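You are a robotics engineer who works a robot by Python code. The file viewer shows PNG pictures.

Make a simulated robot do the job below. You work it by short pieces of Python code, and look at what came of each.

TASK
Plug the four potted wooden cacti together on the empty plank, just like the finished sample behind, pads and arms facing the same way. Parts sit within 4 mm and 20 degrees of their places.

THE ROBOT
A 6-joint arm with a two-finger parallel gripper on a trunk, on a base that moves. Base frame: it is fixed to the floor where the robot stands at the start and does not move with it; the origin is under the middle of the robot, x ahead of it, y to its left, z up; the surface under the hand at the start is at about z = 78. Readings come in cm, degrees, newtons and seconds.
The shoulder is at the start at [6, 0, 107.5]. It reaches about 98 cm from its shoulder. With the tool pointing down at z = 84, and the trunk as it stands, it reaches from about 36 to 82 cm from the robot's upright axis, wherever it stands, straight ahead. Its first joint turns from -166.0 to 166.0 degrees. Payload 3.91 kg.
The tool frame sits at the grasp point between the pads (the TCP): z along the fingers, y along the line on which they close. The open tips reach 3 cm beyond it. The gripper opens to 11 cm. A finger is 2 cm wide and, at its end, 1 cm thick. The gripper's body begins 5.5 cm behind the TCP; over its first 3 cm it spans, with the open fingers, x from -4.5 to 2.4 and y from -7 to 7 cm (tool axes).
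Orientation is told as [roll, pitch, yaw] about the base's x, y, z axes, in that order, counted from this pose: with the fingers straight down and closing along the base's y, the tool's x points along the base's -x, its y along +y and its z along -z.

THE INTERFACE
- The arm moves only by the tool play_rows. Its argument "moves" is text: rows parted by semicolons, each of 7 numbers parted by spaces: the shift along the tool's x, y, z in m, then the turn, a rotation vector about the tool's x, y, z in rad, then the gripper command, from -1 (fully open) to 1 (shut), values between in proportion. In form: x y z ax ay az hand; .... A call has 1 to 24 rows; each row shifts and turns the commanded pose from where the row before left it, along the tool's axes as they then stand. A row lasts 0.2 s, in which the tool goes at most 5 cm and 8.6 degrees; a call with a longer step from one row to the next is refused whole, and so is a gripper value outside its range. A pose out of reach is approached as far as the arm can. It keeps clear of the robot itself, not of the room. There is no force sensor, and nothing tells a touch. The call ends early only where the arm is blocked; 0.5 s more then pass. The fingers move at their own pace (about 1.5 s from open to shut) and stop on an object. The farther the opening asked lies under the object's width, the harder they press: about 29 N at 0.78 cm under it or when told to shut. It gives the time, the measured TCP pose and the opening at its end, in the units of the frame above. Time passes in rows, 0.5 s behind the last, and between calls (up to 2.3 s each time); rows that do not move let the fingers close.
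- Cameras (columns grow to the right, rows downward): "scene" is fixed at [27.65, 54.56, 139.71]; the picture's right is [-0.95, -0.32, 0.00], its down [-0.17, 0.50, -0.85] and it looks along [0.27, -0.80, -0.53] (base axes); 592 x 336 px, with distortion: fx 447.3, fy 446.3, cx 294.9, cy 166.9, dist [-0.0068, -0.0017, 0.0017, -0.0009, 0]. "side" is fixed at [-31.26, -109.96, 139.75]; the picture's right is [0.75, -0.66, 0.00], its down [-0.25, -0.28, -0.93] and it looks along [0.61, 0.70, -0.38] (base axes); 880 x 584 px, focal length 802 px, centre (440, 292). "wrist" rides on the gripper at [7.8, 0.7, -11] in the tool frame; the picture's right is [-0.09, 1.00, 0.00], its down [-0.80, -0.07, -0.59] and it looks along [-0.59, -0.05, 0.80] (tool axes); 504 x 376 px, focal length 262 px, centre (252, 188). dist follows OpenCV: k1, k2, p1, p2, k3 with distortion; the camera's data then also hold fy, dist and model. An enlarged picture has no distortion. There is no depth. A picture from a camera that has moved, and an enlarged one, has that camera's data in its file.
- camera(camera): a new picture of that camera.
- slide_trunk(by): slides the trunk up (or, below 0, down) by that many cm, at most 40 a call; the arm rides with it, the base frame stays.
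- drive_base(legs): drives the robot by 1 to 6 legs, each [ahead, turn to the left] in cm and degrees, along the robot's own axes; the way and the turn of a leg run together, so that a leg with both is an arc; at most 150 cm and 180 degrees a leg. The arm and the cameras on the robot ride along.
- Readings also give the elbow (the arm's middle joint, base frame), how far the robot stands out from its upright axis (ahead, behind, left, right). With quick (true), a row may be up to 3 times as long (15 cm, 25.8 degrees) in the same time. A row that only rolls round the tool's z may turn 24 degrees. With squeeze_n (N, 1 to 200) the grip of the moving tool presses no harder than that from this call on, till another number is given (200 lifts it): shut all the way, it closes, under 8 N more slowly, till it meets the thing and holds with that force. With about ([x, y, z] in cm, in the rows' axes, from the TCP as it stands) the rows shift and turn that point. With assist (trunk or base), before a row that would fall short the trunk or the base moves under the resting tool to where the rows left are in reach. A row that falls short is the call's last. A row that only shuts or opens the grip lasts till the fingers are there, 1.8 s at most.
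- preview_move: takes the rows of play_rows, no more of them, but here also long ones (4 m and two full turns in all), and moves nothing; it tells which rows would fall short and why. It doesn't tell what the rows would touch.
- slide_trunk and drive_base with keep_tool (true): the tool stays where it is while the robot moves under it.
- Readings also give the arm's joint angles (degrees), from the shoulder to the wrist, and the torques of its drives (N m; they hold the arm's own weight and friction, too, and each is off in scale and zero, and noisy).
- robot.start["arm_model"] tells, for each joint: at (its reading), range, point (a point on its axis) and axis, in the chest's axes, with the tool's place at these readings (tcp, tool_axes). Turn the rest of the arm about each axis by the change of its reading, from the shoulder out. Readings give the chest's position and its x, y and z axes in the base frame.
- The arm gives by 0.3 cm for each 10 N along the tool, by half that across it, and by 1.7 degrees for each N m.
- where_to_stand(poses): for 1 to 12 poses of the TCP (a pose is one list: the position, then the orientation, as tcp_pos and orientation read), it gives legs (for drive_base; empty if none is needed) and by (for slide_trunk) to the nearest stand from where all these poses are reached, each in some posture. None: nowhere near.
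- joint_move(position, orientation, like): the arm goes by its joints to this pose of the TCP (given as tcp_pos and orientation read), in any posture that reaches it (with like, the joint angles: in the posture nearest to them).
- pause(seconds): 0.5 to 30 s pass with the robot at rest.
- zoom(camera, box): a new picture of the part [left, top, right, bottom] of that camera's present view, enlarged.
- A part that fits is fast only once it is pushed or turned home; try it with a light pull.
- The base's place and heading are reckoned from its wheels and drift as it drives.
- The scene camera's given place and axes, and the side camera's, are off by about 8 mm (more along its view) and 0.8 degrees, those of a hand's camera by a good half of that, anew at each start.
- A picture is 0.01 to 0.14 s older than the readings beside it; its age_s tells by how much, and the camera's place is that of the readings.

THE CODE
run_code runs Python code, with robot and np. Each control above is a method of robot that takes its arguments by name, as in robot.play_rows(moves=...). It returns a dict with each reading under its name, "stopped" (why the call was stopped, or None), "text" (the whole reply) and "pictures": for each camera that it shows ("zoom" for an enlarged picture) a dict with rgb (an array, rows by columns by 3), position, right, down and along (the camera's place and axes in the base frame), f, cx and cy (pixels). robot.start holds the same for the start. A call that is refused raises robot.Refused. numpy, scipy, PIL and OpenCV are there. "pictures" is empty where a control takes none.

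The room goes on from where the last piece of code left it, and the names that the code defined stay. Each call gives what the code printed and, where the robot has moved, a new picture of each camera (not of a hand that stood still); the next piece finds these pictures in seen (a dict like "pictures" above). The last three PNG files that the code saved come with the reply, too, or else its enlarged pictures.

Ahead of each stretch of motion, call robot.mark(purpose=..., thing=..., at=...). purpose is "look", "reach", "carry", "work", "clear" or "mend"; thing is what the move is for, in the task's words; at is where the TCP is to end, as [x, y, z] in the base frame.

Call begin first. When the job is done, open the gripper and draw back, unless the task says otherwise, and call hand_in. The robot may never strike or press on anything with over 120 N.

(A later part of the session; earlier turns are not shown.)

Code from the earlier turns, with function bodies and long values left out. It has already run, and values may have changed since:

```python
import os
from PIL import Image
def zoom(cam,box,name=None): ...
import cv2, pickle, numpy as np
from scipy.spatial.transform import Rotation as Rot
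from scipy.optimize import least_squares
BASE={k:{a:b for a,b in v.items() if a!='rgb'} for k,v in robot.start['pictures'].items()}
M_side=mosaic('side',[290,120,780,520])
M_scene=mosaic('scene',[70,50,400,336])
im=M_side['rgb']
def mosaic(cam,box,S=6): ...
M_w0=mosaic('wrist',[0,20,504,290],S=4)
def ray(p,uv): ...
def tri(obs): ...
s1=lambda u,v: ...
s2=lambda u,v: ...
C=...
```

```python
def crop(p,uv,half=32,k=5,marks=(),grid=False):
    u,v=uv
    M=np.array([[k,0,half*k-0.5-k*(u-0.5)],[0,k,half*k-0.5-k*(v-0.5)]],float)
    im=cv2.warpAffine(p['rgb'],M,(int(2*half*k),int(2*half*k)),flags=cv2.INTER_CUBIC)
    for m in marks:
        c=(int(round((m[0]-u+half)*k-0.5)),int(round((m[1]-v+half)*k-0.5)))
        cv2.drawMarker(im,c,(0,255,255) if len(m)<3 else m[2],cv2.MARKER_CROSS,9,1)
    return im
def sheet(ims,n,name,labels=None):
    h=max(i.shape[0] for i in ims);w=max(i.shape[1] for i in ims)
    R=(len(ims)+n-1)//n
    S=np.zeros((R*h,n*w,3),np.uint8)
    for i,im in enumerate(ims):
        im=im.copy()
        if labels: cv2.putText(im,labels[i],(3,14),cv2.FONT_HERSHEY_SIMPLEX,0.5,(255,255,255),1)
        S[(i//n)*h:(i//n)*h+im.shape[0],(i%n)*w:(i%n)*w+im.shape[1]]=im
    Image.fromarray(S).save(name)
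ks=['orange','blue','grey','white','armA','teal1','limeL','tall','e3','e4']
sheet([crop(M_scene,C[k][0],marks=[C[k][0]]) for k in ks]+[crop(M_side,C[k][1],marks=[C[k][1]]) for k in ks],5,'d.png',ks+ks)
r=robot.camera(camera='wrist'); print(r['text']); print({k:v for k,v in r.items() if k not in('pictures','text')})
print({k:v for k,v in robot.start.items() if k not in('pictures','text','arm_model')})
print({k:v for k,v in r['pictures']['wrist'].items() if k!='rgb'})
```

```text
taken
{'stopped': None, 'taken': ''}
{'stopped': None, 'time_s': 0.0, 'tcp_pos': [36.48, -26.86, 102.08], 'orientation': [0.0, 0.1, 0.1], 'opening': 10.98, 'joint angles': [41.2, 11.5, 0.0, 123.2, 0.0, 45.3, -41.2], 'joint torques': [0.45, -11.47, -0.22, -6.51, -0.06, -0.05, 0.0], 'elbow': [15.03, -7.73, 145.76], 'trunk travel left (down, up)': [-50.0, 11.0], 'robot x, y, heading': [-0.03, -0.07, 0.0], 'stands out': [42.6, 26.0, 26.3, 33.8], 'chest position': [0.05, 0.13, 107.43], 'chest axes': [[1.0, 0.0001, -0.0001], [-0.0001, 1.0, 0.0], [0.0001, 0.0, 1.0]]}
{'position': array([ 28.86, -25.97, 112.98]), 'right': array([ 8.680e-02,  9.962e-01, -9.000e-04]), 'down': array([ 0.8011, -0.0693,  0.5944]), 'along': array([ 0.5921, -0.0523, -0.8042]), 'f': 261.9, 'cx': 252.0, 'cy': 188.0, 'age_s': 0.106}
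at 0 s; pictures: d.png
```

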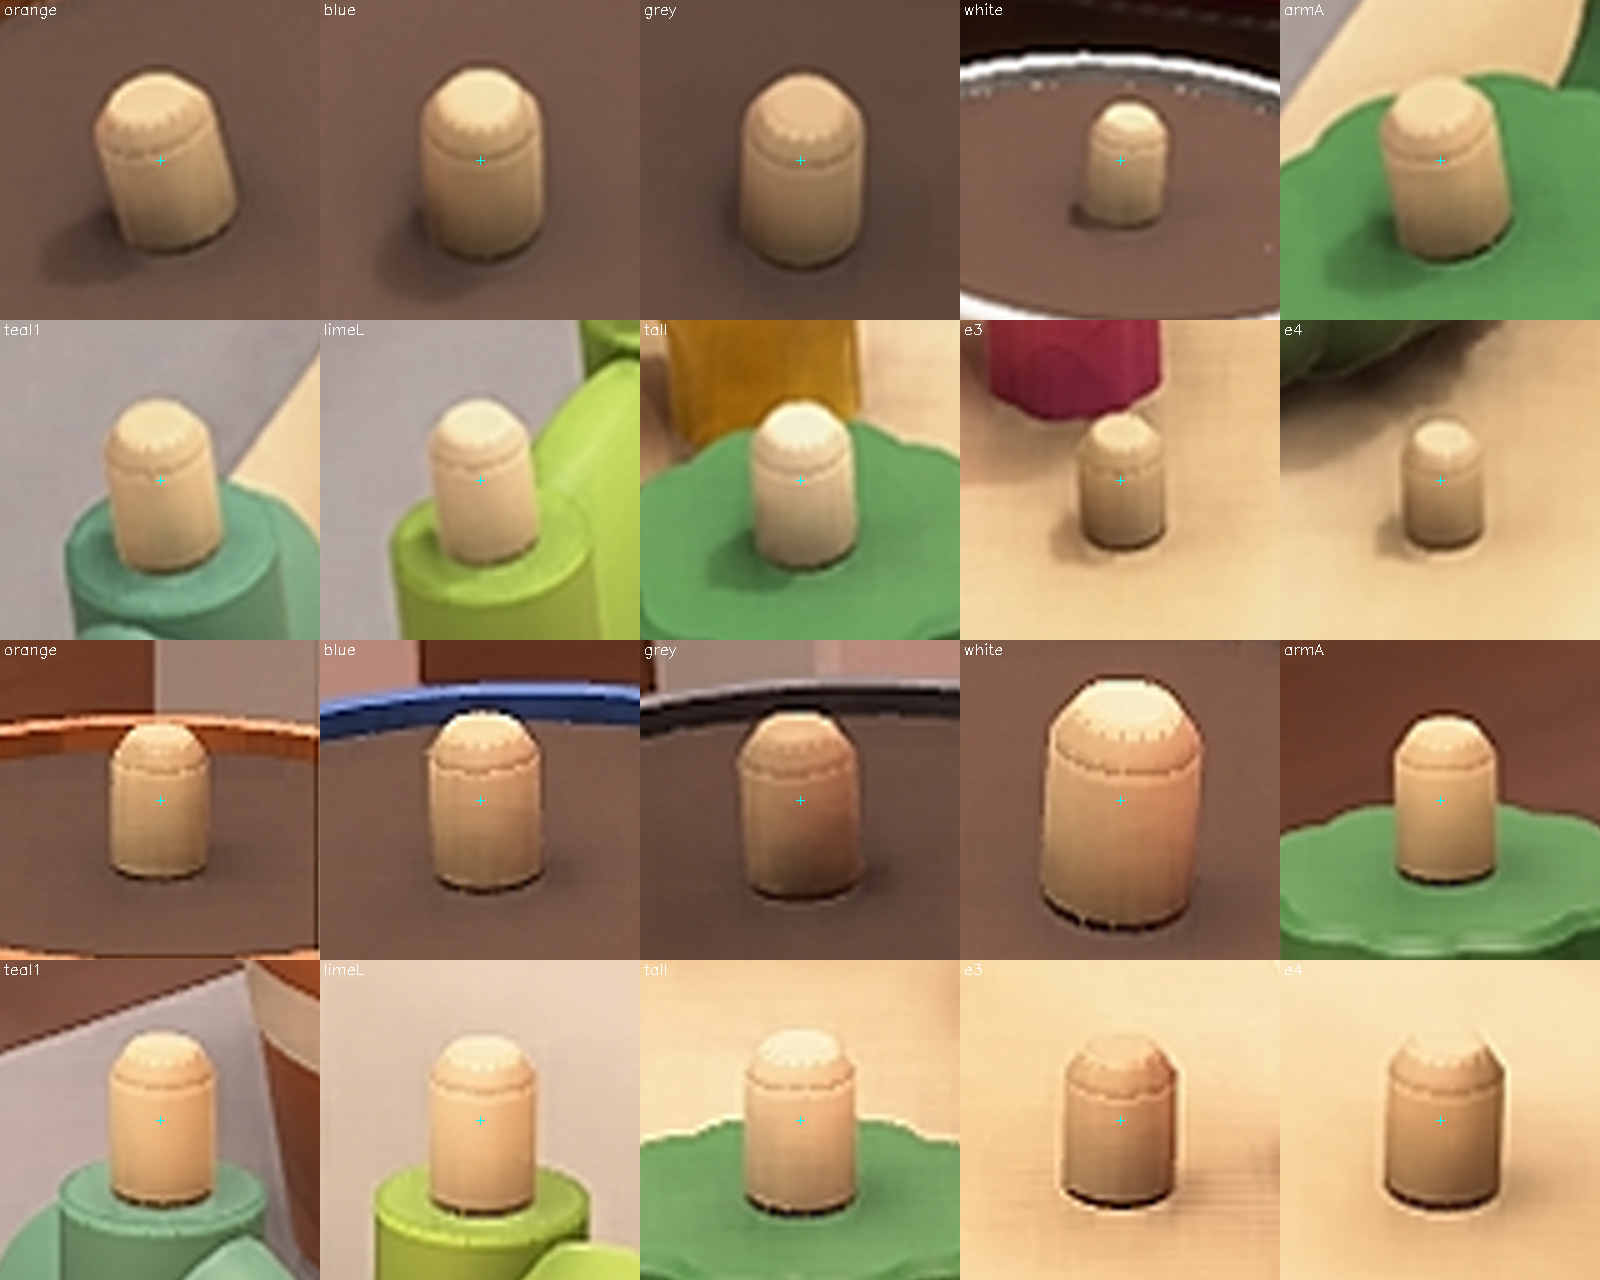

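```python
R0=np.diag([-1.,1,-1])
def Rtool(o): return Rot.from_euler('xyz',o,degrees=True).as_matrix()@R0
def ori(R): return Rot.from_matrix(R@R0.T).as_euler('xyz',degrees=True)
def orth(M):
    U,_,V=np.linalg.svd(M);return U@V
def axes(p): return orth(np.array([p['right'],p['down'],p['along']]).T)
# nominal wrist mount from the start (true start pose taken as level)
T0=np.array([36.55,-26.81,102.08]); 
Rw_nom=R0.T@axes(BASE['wrist']); tw_nom=np.array([7.8,0.7,-11.0])
print(R0.T@(BASE['wrist']['position']-T0))
POSE={0:dict(p=T0.copy(),R=R0.copy(),op=11.0)}
OBS=[]  # (cam, pose id, name, xn, yn, sigma_n)
def addobs(p,pid,name,uv,sig=1.0):
    OBS[:]=[o for o in OBS if not(o[0]==p['cam'] and o[1]==pid and o[2]==name)]
    OBS.append((p['cam'],pid,name,(uv[0]-p['cx'])/p['f'],(uv[1]-p['cy'])/p['f'],sig/p['f']))
for k,(a,b) in C.items():
    addobs(M_scene,0,k,a);addobs(M_side,0,k,b)
addobs(M_side,0,'e2',s1(870,936))
for k,uv in {'white':(277,597),'blue':(1976,531),'e1':(1839,671),'e2':(1414,715),'e3':(1213,735),'e4':(1017,755),'e5':(827,773),'e6':(643,792),'pk2':(1780,202),'pk1':(1709,461),'pk4':(431,386)}.items(): addobs(M_w0,0,k,uv,1.0)
for k,uv in {'T:s-2':(139,976),'T:s-1':(464,957),'T:s+1':(1304,910),'T:s+2':(1674,890),'T:bF-':(109,882),'T:bF+':(1745,784)}.items(): addobs(M_w0,0,k,uv,4.0)
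for k,uv in {'T:s+2':s1(434,211),'T:s+1':s1(488,229),'T:s-1':s1(627,274),'T:s-2':s1(686,295),'T:fF-':s1(823,370),'T:fB-':s1(860,361),'T:bF-':s1(716,341),'T:bB-':s1(868,303),'T:bF+':s1(414,243)}.items(): addobs(M_side,0,k,uv,1.2)
for k,uv in {'T:fB+':(1812,363),'T:fF+':(1848,368),'T:bB+':(1768,316),'T:bF+':(1918,335)}.items(): addobs(M_scene,0,k,uv,1.2)
TP0=dict(sx=2.2,sy1=2.8,sy2=5.0,sz=-7.0,fx=0.6,fy=1.9,fz=-5.0,bx=2.2,by=6.2,bz=-5.5)
def toolpt(n,tp,op):
    n=n[2:]
    if n[0]=='s' and n[1] in '+-':
        s=1 if n[1]=='+' else -1
        return np.array([tp['sx'],s*tp['sy'+n[2]],tp['sz']])
    sx=1 if n[1]=='F' else -1; sy=1 if n[2]=='+' else -1
    if n[0]=='f': return np.array([sx*tp['fx'],sy*(op/2+tp['fy']),tp['fz']])
    if n[0]=='b': return np.array([sx*tp['bx'],sy*tp['by'],tp['bz']])
    if n[0]=='t': return np.array([sx*1.0,sy*op/2,3.0])
for k,uv in {'T:tF-':(572,491),'T:tB-':(614,603),'T:tF+':(1370,427),'T:tB+':(1356,548)}.items(): addobs(M_w0,0,k,uv,6.0)
for k,uv in {'T:tF+':s1(469,566),'T:tB+':s1(529,549)}.items(): addobs(M_side,0,k,uv,3.0)
GROUPS=[['orange','blue','grey','white'],['e1','e2','e3','e4','e5','e6'],['pk1','pk2','pk3','pk4'],['sp1','sp2'],['pd1','pd2'],['teal1','teal2'],['armA','armB'],['limeL','limeR'],['tealL','tealR'],['ballL','ballR']]
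CAL=dict(scene=np.zeros(6),side=np.zeros(6),wrist=np.zeros(6),tp=dict(TP0),W={},dp={})
def campose(cam,cal,pose=None):
    d=cal[cam]
    if cam=='wrist':
        R=pose[1]@Rw_nom@Rot.from_rotvec(np.radians(d[3:])).as_matrix(); t=pose[0]+pose[1]@(tw_nom+d[:3])
    else:
        R=AX[cam]@Rot.from_rotvec(np.radians(d[3:])).as_matrix(); t=BASE[cam]['position']+d[:3]
    return t,R
AX={c:axes(BASE[c]) for c in('scene','side')}
def getpose(pid,cal):
    d=cal['dp'].get(pid,np.zeros(6));P=POSE[pid]
    return P['p']+d[:3],Rot.from_rotvec(np.radians(d[3:])).as_matrix()@P['R']
def BA(verbose=True,sp=0.06,sr=0.08):
    names=sorted({o[2] for o in OBS if not o[2].startswith('T:')})
    names=[n for n in names if len({(o[0],o[1] if o[0]=='wrist' else 0) for o in OBS if o[2]==n})>=2]
    obs=[o for o in OBS if o[2].startswith('T:') or o[2] in names]
    pids=sorted({o[1] for o in obs if o[0]=='wrist' or o[2].startswith('T:')}); tk=list(TP0)
    for n in names:
        if n not in CAL['W']:
            A=np.zeros((3,3));b=np.zeros(3)
            for o in obs:
                if o[2]==n:
                    t,R=campose(o[0],CAL,getpose(o[1],CAL));d=R@np.array([o[3],o[4],1]);d/=np.linalg.norm(d);P=np.eye(3)-np.outer(d,d);A+=P;b+=P@t
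            CAL['W'][n]=np.linalg.solve(A,b)
    x0=np.concatenate([CAL['scene'],CAL['side'],CAL['wrist'],[CAL['tp'][k] for k in tk]]+[CAL['dp'].get(p,np.zeros(6)) for p in pids]+[CAL['W'][n] for n in names])
    def unpack(x):
        c=dict(scene=x[:6],side=x[6:12],wrist=x[12:18],tp=dict(zip(tk,x[18:18+len(tk)])));i=18+len(tk)
        c['dp']={p:x[i+6*j:i+6*j+6] for j,p in enumerate(pids)};i+=6*len(pids)
        c['W']={n:x[i+3*j:i+3*j+3] for j,n in enumerate(names)};return c
    def res(x):
        c=unpack(x);out=[]
        ps={p:getpose(p,c) for p in pids}; cs={}
        for o in obs:
            key=(o[0],o[1] if o[0]=='wrist' else 0)
            if key not in cs: cs[key]=campose(o[0],c,ps.get(o[1]))
            t,R=cs[key]
            X=ps[o[1]][0]+ps[o[1]][1]@toolpt(o[2],c['tp'],POSE[o[1]]['op']) if o[2].startswith('T:') else c['W'][o[2]]
            q=(X-t)@R; out+= [(q[0]/q[2]-o[3])/o[5],(q[1]/q[2]-o[4])/o[5]]
        for cam,a,b in(('scene',0.8,0.7),('side',0.8,0.7),('wrist',0.45,0.45)): out+=list(c[cam][:3]/a)+list(c[cam][3:]/b)
        out+=[(c['tp'][k]-TP0[k])/1.5 for k in tk]
        for p in pids: out+=list(c['dp'][p][:3]/POSE[p].get('sp',sp))+list(c['dp'][p][3:]/POSE[p].get('sr',sr))
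        for g in GROUPS:
            z=np.array([c['W'][n][2] for n in g if n in c['W']])
            if len(z)>1: out+=list((z-z.mean())/0.015)
        return np.array(out)
    s=least_squares(res,x0,loss='soft_l1',f_scale=1.5,x_scale=1.0)
    c=unpack(s.x);W=dict(CAL['W']);W.update(c['W']);CAL.update(c);CAL['W']=W
    r=res(s.x)[:2*len(obs)].reshape(-1,2)
    cov=np.linalg.inv(s.jac.T@s.jac);sd=unpack(np.sqrt(np.diag(cov)));CAL['sd']=sd
    if verbose:
        print('rms',np.sqrt((r**2).mean()).round(2),'n',len(obs))
        for cam in('scene','side','wrist'):print(cam,c[cam].round(2),sd[cam].round(2))
        print({k:round(v,2) for k,v in c['tp'].items()})
        for o,e in zip(obs,r):
            if np.abs(e).max()>2.2:print('  big',o[:3],e.round(1))
    return c
c=BA()
for n,X in CAL['W'].items():print(n,X.round(2),CAL['sd']['W'][n].round(2))
```

```text
[  7.69   0.84 -10.9 ]
rms 0.59 n 97
scene [-0.36  0.21  0.33  0.66  0.36 -0.07] [0.2  0.4  0.22 0.05 0.12 0.1 ]
side [ 0.01  0.4  -0.87  0.3   0.09  0.37] [0.43 0.43 0.21 0.04 0.15 0.07]
wrist [-0.63  0.53  0.64 -0.29 -0.17  0.01] [0.04 0.02 0.07 0.1  0.12 0.1 ]
{'sx': np.float64(2.34), 'sy1': np.float64(2.5), 'sy2': np.float64(4.55), 'sz': np.float64(-6.36), 'fx': np.float64(0.54), 'fy': np.float64(1.58), 'fz': np.float64(-4.82), 'bx': np.float64(2.26), 'by': np.float64(5.45), 'bz': np.float64(-5.45)}
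  big ('scene', 0, 'sp1') [-0.8 -2.5]
  big ('side', 0, 'sp1') [-1.1  2.7]
  big ('side', 0, 'pd1') [-0.4  3.1]
armA [66.29  5.13 82.35] [0.19 0.19 0.13]
armB [ 68.58 -43.75  82.35] [0.19 0.15 0.13]
ballL [ 60.3  -29.65  83.43] [0.14 0.11 0.12]
ballR [ 62.01 -31.73  83.43] [0.15 0.11 0.12]
bd3 [ 56.28 -56.74  78.8 ] [0.15 0.18 0.15]
blue [48.42  3.59 82.93] [0.12 0.17 0.12]
e1 [56.84  4.7  79.28] [0.15 0.18 0.14]
e2 [ 57.63 -11.61  79.29] [0.14 0.12 0.14]
e3 [ 58.   -19.75  79.28] [0.14 0.1  0.14]
e4 [ 58.37 -27.9   79.28] [0.14 0.1  0.14]
e5 [ 58.75 -36.04  79.28] [0.14 0.11 0.14]
e6 [ 59.15 -44.18  79.29] [0.15 0.13 0.14]
grey [40.8   2.04 82.93] [0.1  0.16 0.12]
limeL [66.98 -9.66 85.33] [0.18 0.14 0.12]
limeR [ 67.11 -12.65  85.33] [0.18 0.14 0.12]
orange [79.28  6.26 82.93] [0.25 0.21 0.13]
pd1 [74.49 -0.28 88.94] [0.22 0.18 0.11]
pd2 [ 76.65 -45.84  88.93] [0.22 0.17 0.11]
pk1 [46.95 -3.42 79.62] [0.11 0.14 0.14]
pk2 [38.65 -3.86 79.61] [0.09 0.13 0.14]
pk3 [ 48.89 -45.17  79.61] [0.11 0.13 0.14]
pk4 [ 40.61 -45.55  79.62] [0.09 0.12 0.14]
short [ 60.2  -39.09  81.15] [0.15 0.12 0.13]
sp1 [75.3  -2.17 90.61] [0.22 0.18 0.11]
sp2 [ 77.33 -43.8   90.61] [0.22 0.17 0.11]
tall [57.85 -9.56 83.53] [0.14 0.13 0.12]
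teal1 [66.67 -3.03 84.72] [0.18 0.16 0.12]
teal2 [ 68.96 -51.87  84.72] [0.19 0.18 0.12]
tealL [ 68.12 -33.71  87.1 ] [0.18 0.13 0.11]
tealR [ 68.3  -37.47  87.09] [0.18 0.13 0.11]
white [ 46.1  -51.72  82.93] [0.11 0.15 0.12]
at 0 s; pictures: none, as the robot has not moved
```

```python
def view(p,pid=None):
    if p['cam']=='wrist': t,R=campose('wrist',CAL,getpose(p.get('pid',0) if pid is None else pid,CAL))
    else: t,R=campose(p['cam'],CAL)
    return t,R
def proj(p,X):
    t,R=view(p);q=(np.asarray(X,float)-t)@R
    return np.stack([p['cx']+p['f']*q[...,0]/q[...,2],p['cy']+p['f']*q[...,1]/q[...,2]],-1)
def cray(p,uv):
    t,R=view(p);d=R@np.array([(uv[0]-p['cx'])/p['f'],(uv[1]-p['cy'])/p['f'],1]);return t,d/np.linalg.norm(d)
def onz(p,uv,z):
    t,d=cray(p,uv);return t+d*(z-t[2])/d[2]
def ctri(obs):
    A=np.zeros((3,3));b=np.zeros(3)
    for p,uv in obs:
        o,d=cray(p,uv);P=np.eye(3)-np.outer(d,d);A+=P;b+=P@o
    X=np.linalg.solve(A,b)
    return X,[round(float(np.linalg.norm(np.cross(X-cray(p,uv)[0],cray(p,uv)[1]))),3) for p,uv in obs]
def rect(p,X,w=3.5,z0=-1,z1=7,k=50,grid=True,e=None):
    t,R=view(p);X=np.asarray(X,float);d=X-t;d[2]=0;d/=np.linalg.norm(d)
    if e is None: e=np.array([d[1],-d[0],0])
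    a=(np.arange(int(2*w*k))+0.5)/k-w; b=z1-(np.arange(int((z1-z0)*k))+0.5)/k
    P=X+a[None,:,None]*e+b[:,None,None]*np.array([0,0,1.])
    uv=(proj(p,P)-0.5).astype(np.float32)
    im=cv2.remap(p['rgb'],uv[...,0],uv[...,1],cv2.INTER_CUBIC)
    if grid:
        o=im.copy()
        for g in range(-int(w),int(w)+1): x=int((g+w)*k);cv2.line(o,(x,0),(x,im.shape[0]),(0,255,255) if g==0 else (255,255,255),1)
        for g in range(int(np.ceil(z0)),int(z1)+1):
            y=int((z1-g)*k);cv2.line(o,(0,y),(im.shape[1],y),(0,255,255) if g==0 else (255,255,255),1)
        im=cv2.addWeighted(im,0.6,o,0.4,0)
        for g in range(int(np.ceil(z0)),int(z1)+1): cv2.putText(im,str(g),(2,int((z1-g)*k)-2),cv2.FONT_HERSHEY_SIMPLEX,0.4,(0,0,0),1)
    return im
W=CAL['W']
def at(n,z): return np.array([W[n][0],W[n][1],z])
PARTS={'white':at('white',78),'blue':at('blue',78),'armA':at('armA',78.8),'armB':at('armB',78.8),'tall':at('tall',78.8),'short':at('short',78.8),'teal1':at('teal1',78.8),'teal2':at('teal2',78.8),
'ball':(at('ballL',78.8)+at('ballR',78.8))/2,'limeBig':(at('limeL',78.8)+at('limeR',78.8))/2,'tealBig':(at('tealL',78.8)+at('tealR',78.8))/2}
for n,a,b in[('yel1',(923,1378),s1(550,750)),('yel2',(1066,987),s1(1042,897)),('pink1',(1175,906),s1(1138,978)),('pink2',(1292,539),s2(917,675)),('lime1',(1020,1205),s1(685,788)),('lime2',(1406,520),s2(856,737)),('cap',(989,868),s1(1329,912))]:
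    X,e=ctri([(M_scene,a),(M_side,b)]);print(n,X.round(2),e);PARTS[n]=np.array([X[0],X[1],78.8])
ks=['white','armA','armB','tall','short']
sheet([rect(p,PARTS[k],z1=6.5,k=55) for p in(M_side,M_scene) for k in ks],5,'d1.png',ks*2)
ks=['teal1','teal2','limeBig','tealBig','ball']
sheet([rect(p,PARTS[k],z1=9.5,k=55) for p in(M_side,M_scene) for k in ks],5,'d2.png',ks*2)
ks=['yel1','yel2','pink1','pink2','lime1','lime2','cap']
sheet([rect(p,PARTS[k],w=2,z1=5.5,k=68) for p in(M_side,M_scene) for k in ks],7,'d3.png',ks*2)
```

```text
yel1 [57.39  3.51 80.83] [0.05, 0.05]
yel2 [ 60.96 -15.5   80.82] [0.051, 0.051]
pink1 [ 59.07 -21.43  80.79] [0.039, 0.039]
pink2 [ 64.62 -50.64  80.81] [0.052, 0.052]
lime1 [57.26 -3.45 81.72] [0.003, 0.003]
lime2 [ 59.51 -52.37  81.73] [0.044, 0.044]
cap [ 66.86 -21.68  80.62] [0.035, 0.035]
at 0 s; pictures: d1.png, d2.png, d3.png
```

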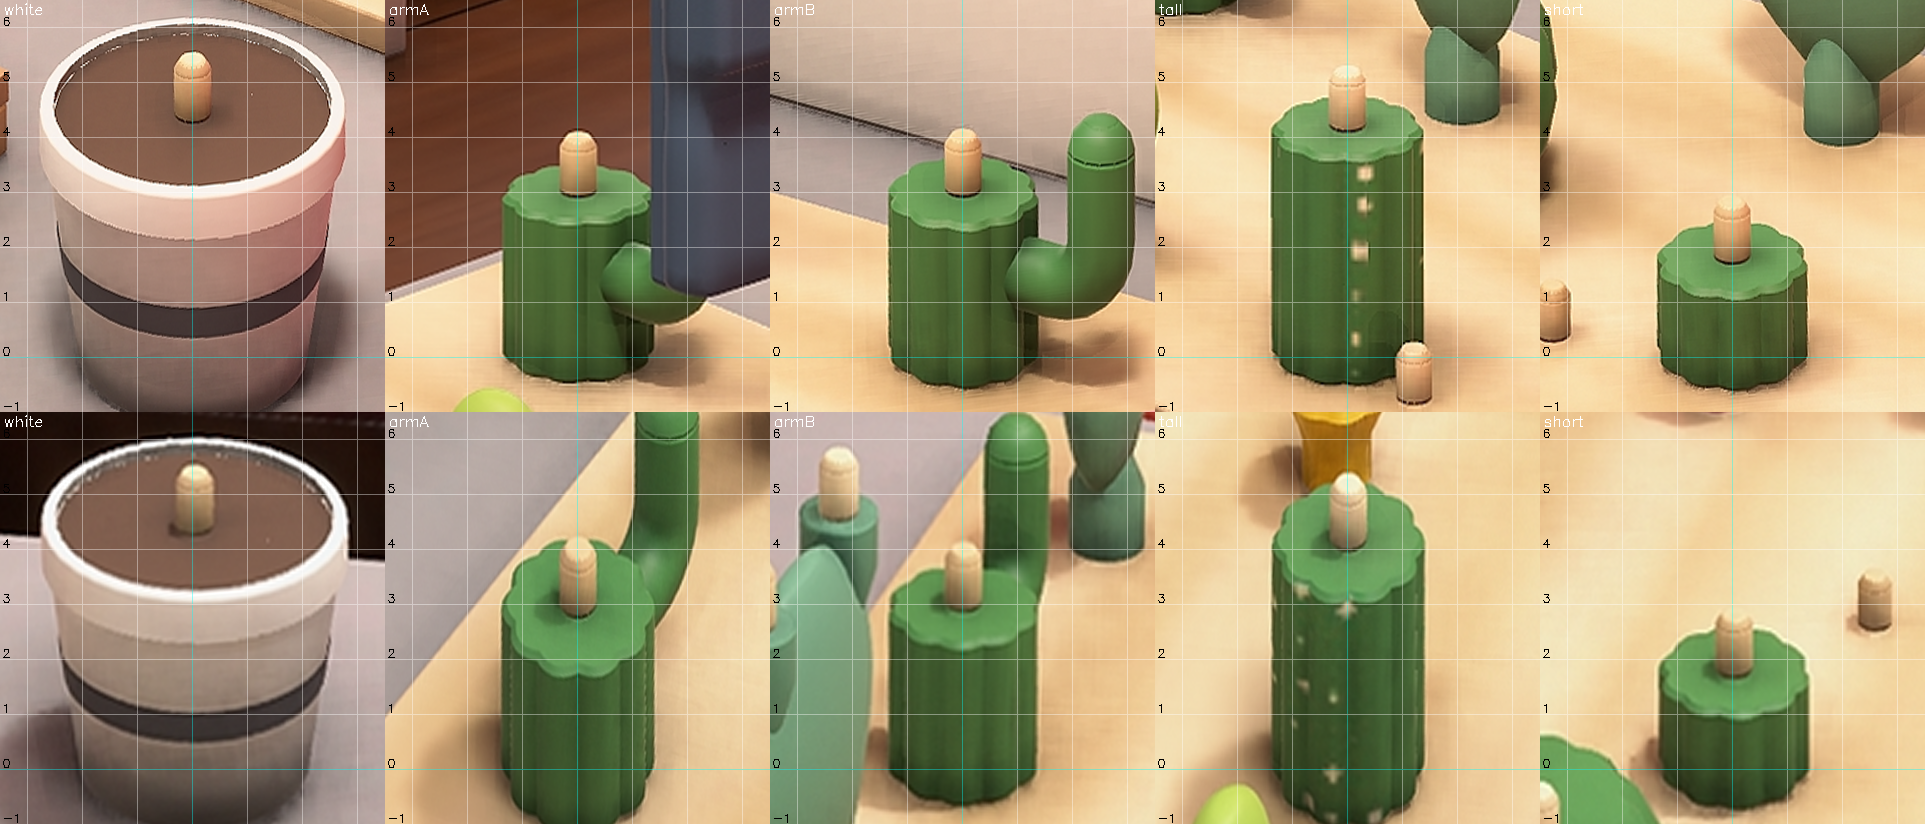

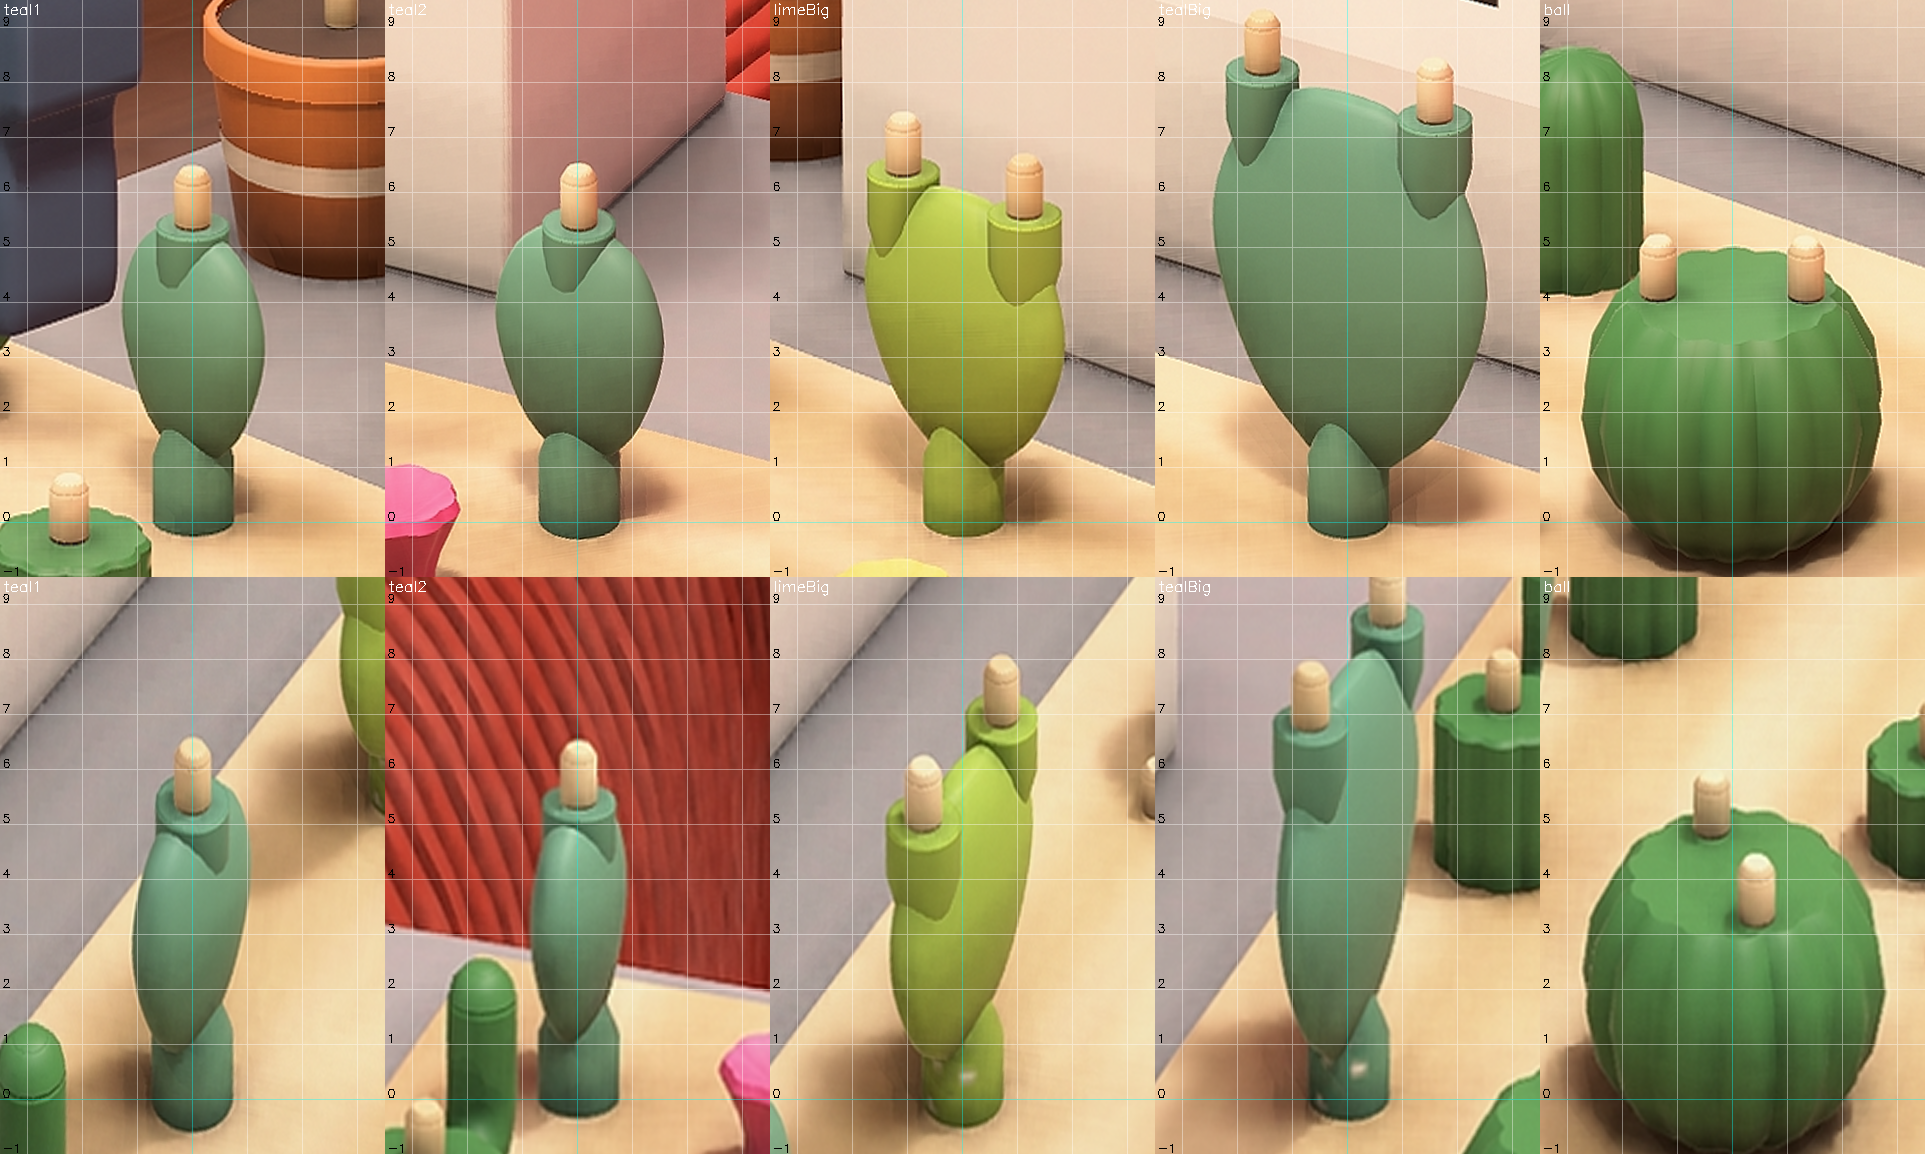

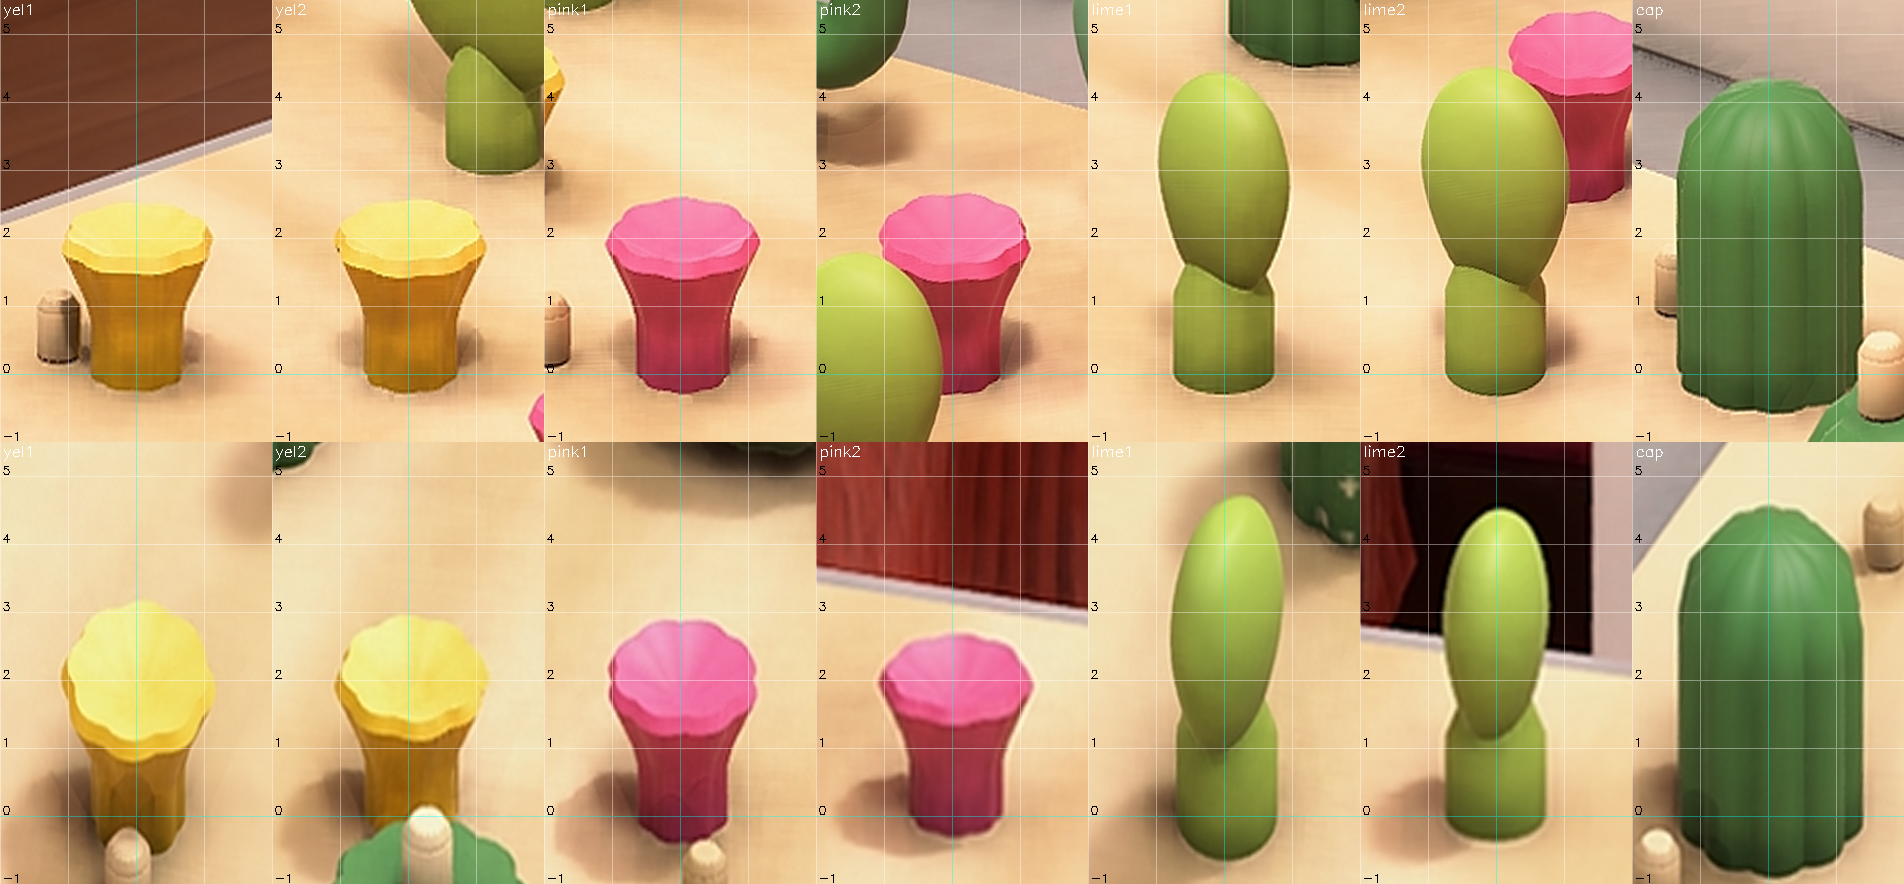

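```python
u=(W['pk3']+W['pk4']-W['pk1']-W['pk2'])/2;u[2]=0;L=np.linalg.norm(u);u/=L;print('plank dir',u,L,np.degrees(np.arctan2(u[0],-u[1])))
v=np.array([-u[1],u[0],0]);print(v)
pc=(W['pk1']+W['pk2']+W['pk3']+W['pk4'])/4;print('centre',pc)
for uv in[(1499,1225),(1561,1042),(1613,887),(1658,755)]:
    X=onz(M_scene,uv,79.62);print(X.round(2),((X-pc)@u).round(2),((X-pc)@v).round(2))
for uv in[s1(445,1045),s1(683,1157),s1(945,1282),s1(1237,1420)]:
    X=onz(M_side,uv,79.62);print(X.round(2),((X-pc)@u).round(2),((X-pc)@v).round(2))
sc=(W['sp1']+W['sp2'])/2+v*4.16
SP=[sc+u*s for s in(-15.05,-5.02,5.02,15.05)]
for s in SP:s[2]=90.61-0.6
sheet([rect(M_side,s,w=4.5,z0=-1.5,z1=22,k=50) for s in SP],4,'d1.png')
sheet([rect(M_scene,s,w=4.5,z0=-1.5,z1=22,k=50) for s in SP],4,'d2.png')
```

```text
plank dir [ 0.04671636 -0.99890819  0.        ] 41.76166438134358 2.677624613530674
[0.99890819 0.04671636 0.        ]
centre [ 43.77453245 -24.49942622  79.61574325]
[43.08 -9.64 79.62] -14.87 -0.0
[ 43.52 -19.54  79.62] -4.96 -0.02
[ 43.99 -29.48  79.62] 4.98 -0.02
[ 44.43 -39.39  79.62] 14.9 -0.04
[43.06 -9.61 79.62] -14.91 -0.01
[ 43.57 -19.54  79.62] -4.97 0.02
[ 44.   -29.49  79.62] 4.99 -0.01
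[ 44.48 -39.4   79.62] 14.91 0.01
at 0 s; pictures: d1.png, d2.png
```

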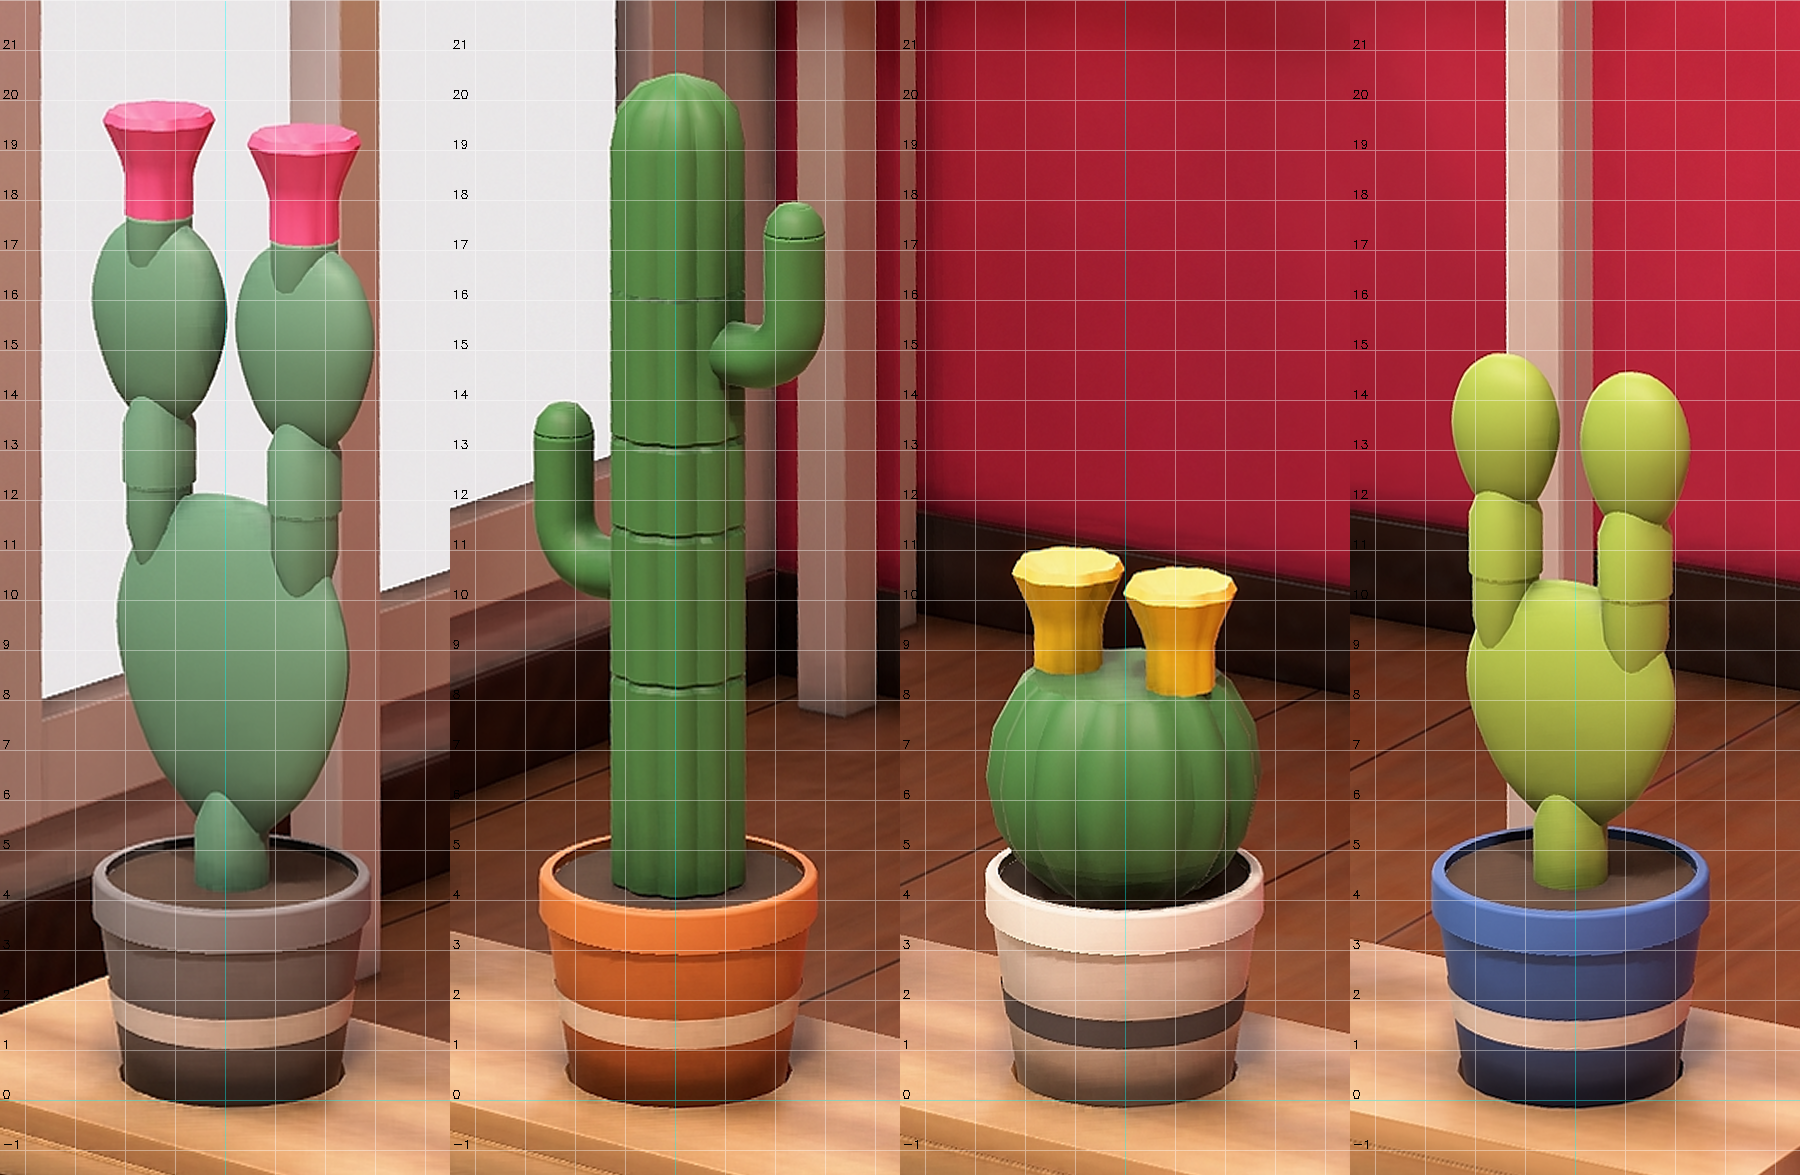

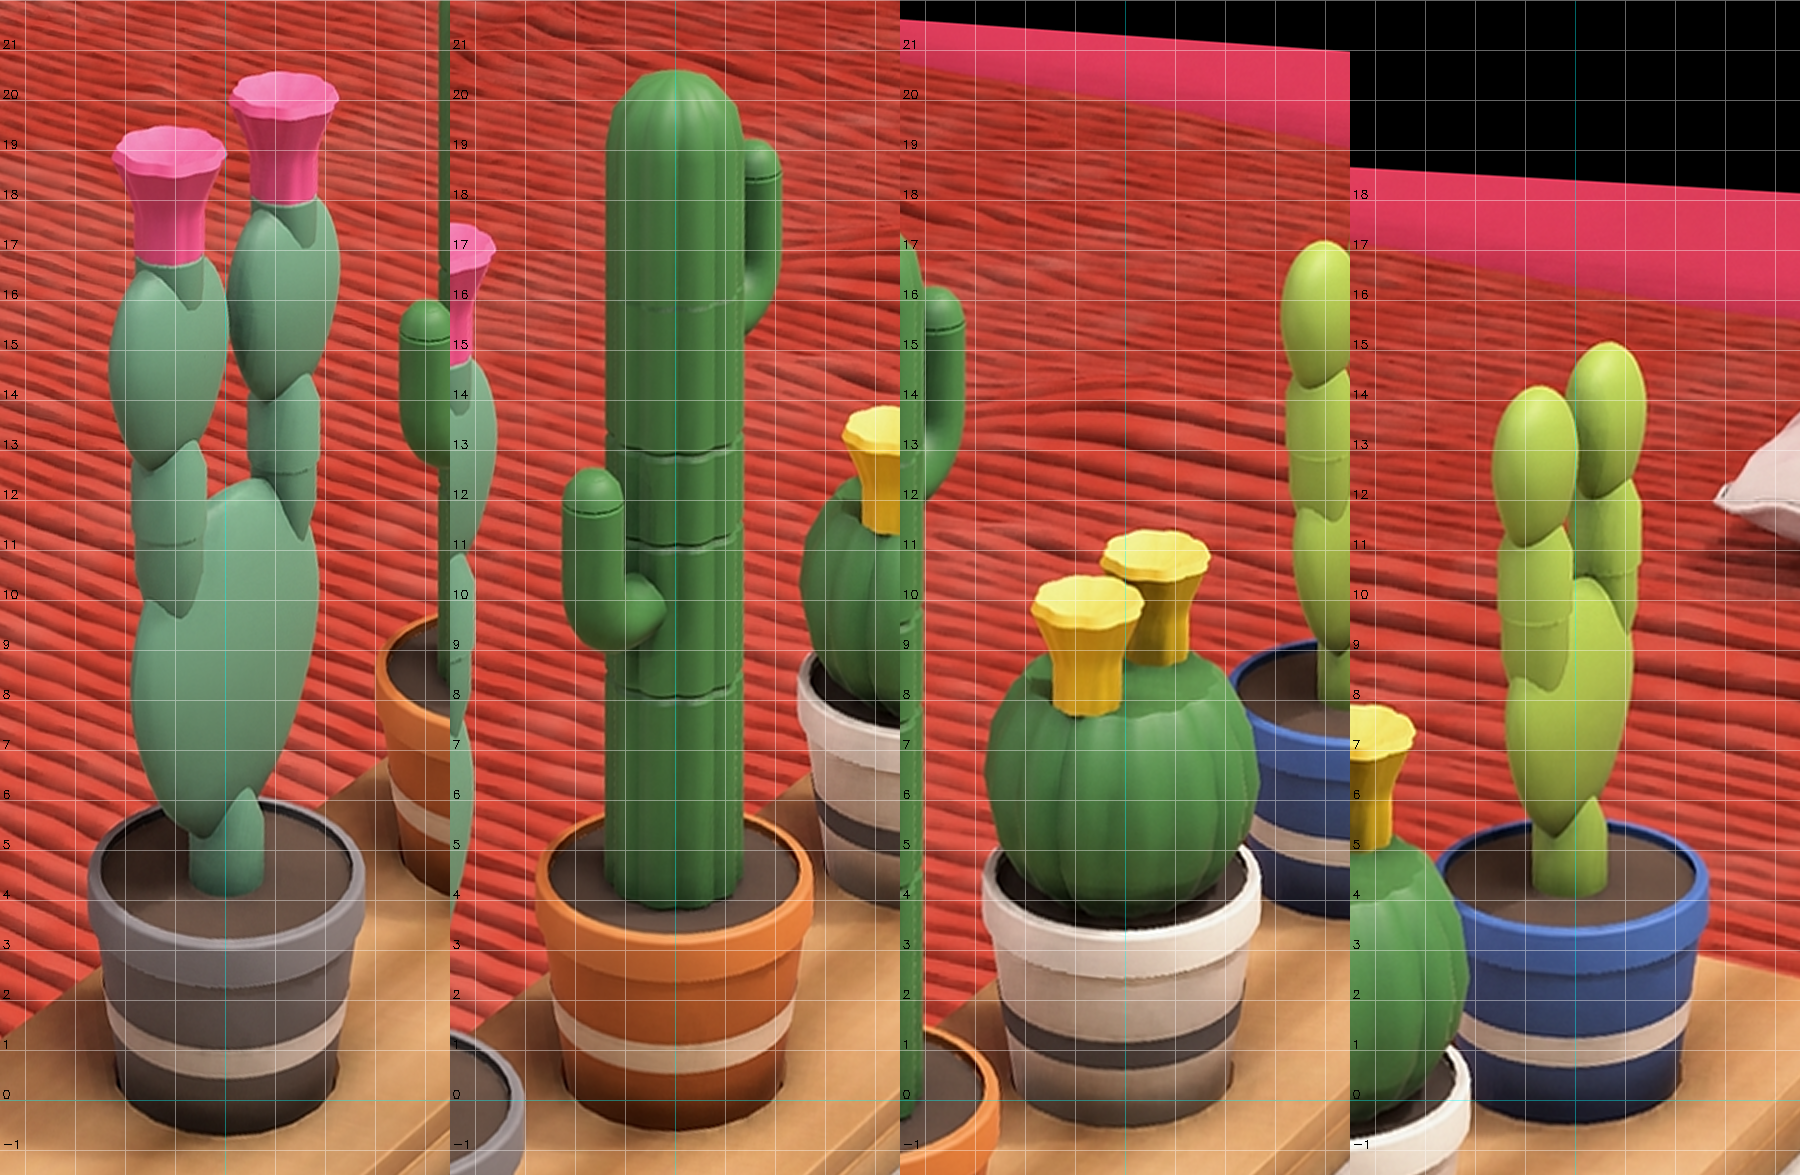

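```python
def unrect(p,X,a,b):
    t,R=view(p);X=np.asarray(X,float);d=X-t;d[2]=0;d/=np.linalg.norm(d);e=np.array([d[1],-d[0],0])
    return proj(p,X+a*e+np.array([0,0,b]))
def rt(i,ps,pc_):
    f=lambda q:((q[0]-450*i-225)/50,22-q[1]/50)
    X,e=ctri([(M_side,unrect(M_side,SP[i],*f(ps))),(M_scene,unrect(M_scene,SP[i],*f(pc_)))]);return X,e
def ang(d): return np.degrees(np.arctan2(d@v,d@u))
for n,i,a,b,c_,d in[('pink',0,(159,116),(170,149),(304,139),(284,93)),('arms',1,(564,430),(593,497),(795,231),(752,168)),('yel',2,(1068,564),(1087,599),(1181,584),(1156,553)),('lime',3,(1505,422),(1535,462),(1635,443),(1606,415))]:
    X1,e1=rt(i,a,b);X2,e2=rt(i,c_,d);print(n,(X1-SP[i]).round(2),(X2-SP[i]).round(2),e1,e2,'angle',ang(X2-X1).round(1),'dist',np.linalg.norm((X2-X1)[:2]).round(2))
for n in['ball','lime','teal']: d=W[n+'R']-W[n+'L'];print(n,ang(d).round(1),np.linalg.norm(d).round(2))
X,e=ctri([(M_scene,(1178,518)),(M_side,s2(885,490))]);print('armB tip',(X-PARTS['armB']).round(2),e,ang(X-PARTS['armB']))
zt=X[2]
X=onz(M_scene,(669,1225),zt);print('armA tip',(X-PARTS['armA']).round(2),ang(X-PARTS['armA']))
```

```text
pink [-0.05  1.74 19.5 ] [ 0.12 -2.03 19.51] [0.039, 0.039] [0.035, 0.035] angle 0.0 dist 3.77
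arms [-0.09  2.82 13.01] [ 0.18 -2.93 17.77] [0.034, 0.034] [0.01, 0.01] angle -0.0 dist 5.76
yel [-0.02  1.41 10.5 ] [ 0.1 -1.3 10.5] [0.004, 0.004] [0.013, 0.013] angle -0.2 dist 2.71
lime [-0.04  1.66 13.3 ] [ 0.07 -1.36 13.3 ] [0.034, 0.034] [0.016, 0.016] angle -0.5 dist 3.02
ball 36.6 2.69
lime -0.2 2.99
teal 0.1 3.77
armB tip [ 0.14 -2.87  4.4 ] [0.032, 0.032] 0.03678569631766111
armA tip [ 0.07 -2.85  4.4 ] -1.2949667520409385
at 0 s; pictures: none, as the robot has not moved
```

```python
print('table corners',onz(M_side,s2(493,1379),78).round(1),onz(M_side,s2(1597,583),78).round(1),onz(M_scene,(1902,596),78).round(1),onz(M_scene,(5,1438),78).round(1))
S0=dict(robot.start['pictures']['side'],cam='side');C0=dict(robot.start['pictures']['scene'],cam='scene')
print('near left corner',onz(S0,(276,334),78).round(1))
YAW=-90+2.68
poses=[[68.96,-51.87,84,0,0,YAW],[68.96,-51.87,95,0,0,YAW],[79.28,6.26,83.5,0,0,YAW],[79.28,6.26,95,0,0,YAW],[40.8,2.04,83.5,0,0,YAW],[43.07,-9.62,84,0,0,YAW],[43.07,-9.62,104,0,0,YAW],[43.5,-19.5,104,0,0,YAW],[64.62,-50.64,82,0,0,YAW]]
r=robot.where_to_stand(poses=poses);print(r['text'])
poses2=[list(p) for p in poses]; poses2[0][0]+=2;poses2[0][1]-=2;poses2[1][0]+=2;poses2[1][1]-=2
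r=robot.where_to_stand(poses=poses2);print(r['text'])
a=zoom('side',[0,200,440,584]);b=zoom('scene',[340,170,592,336])
```

```text
table corners [ 37.  -59.6  78. ] [ 87.7 -57.1  78. ] [ 37.  -59.4  78. ] [84.2 12.2 78. ]
near left corner [33.6  9.2 78. ]
legs: [[0.0, -36.9], [37.5, 0.0], [0.0, 21.9]]
by: -30.0
legs: [[0.0, -36.9], [37.5, 0.0], [0.0, 21.9]]
by: -30.0
at 0 s; pictures: scene, wrist, side, 080_zoom.png, 081_zoom.png
```

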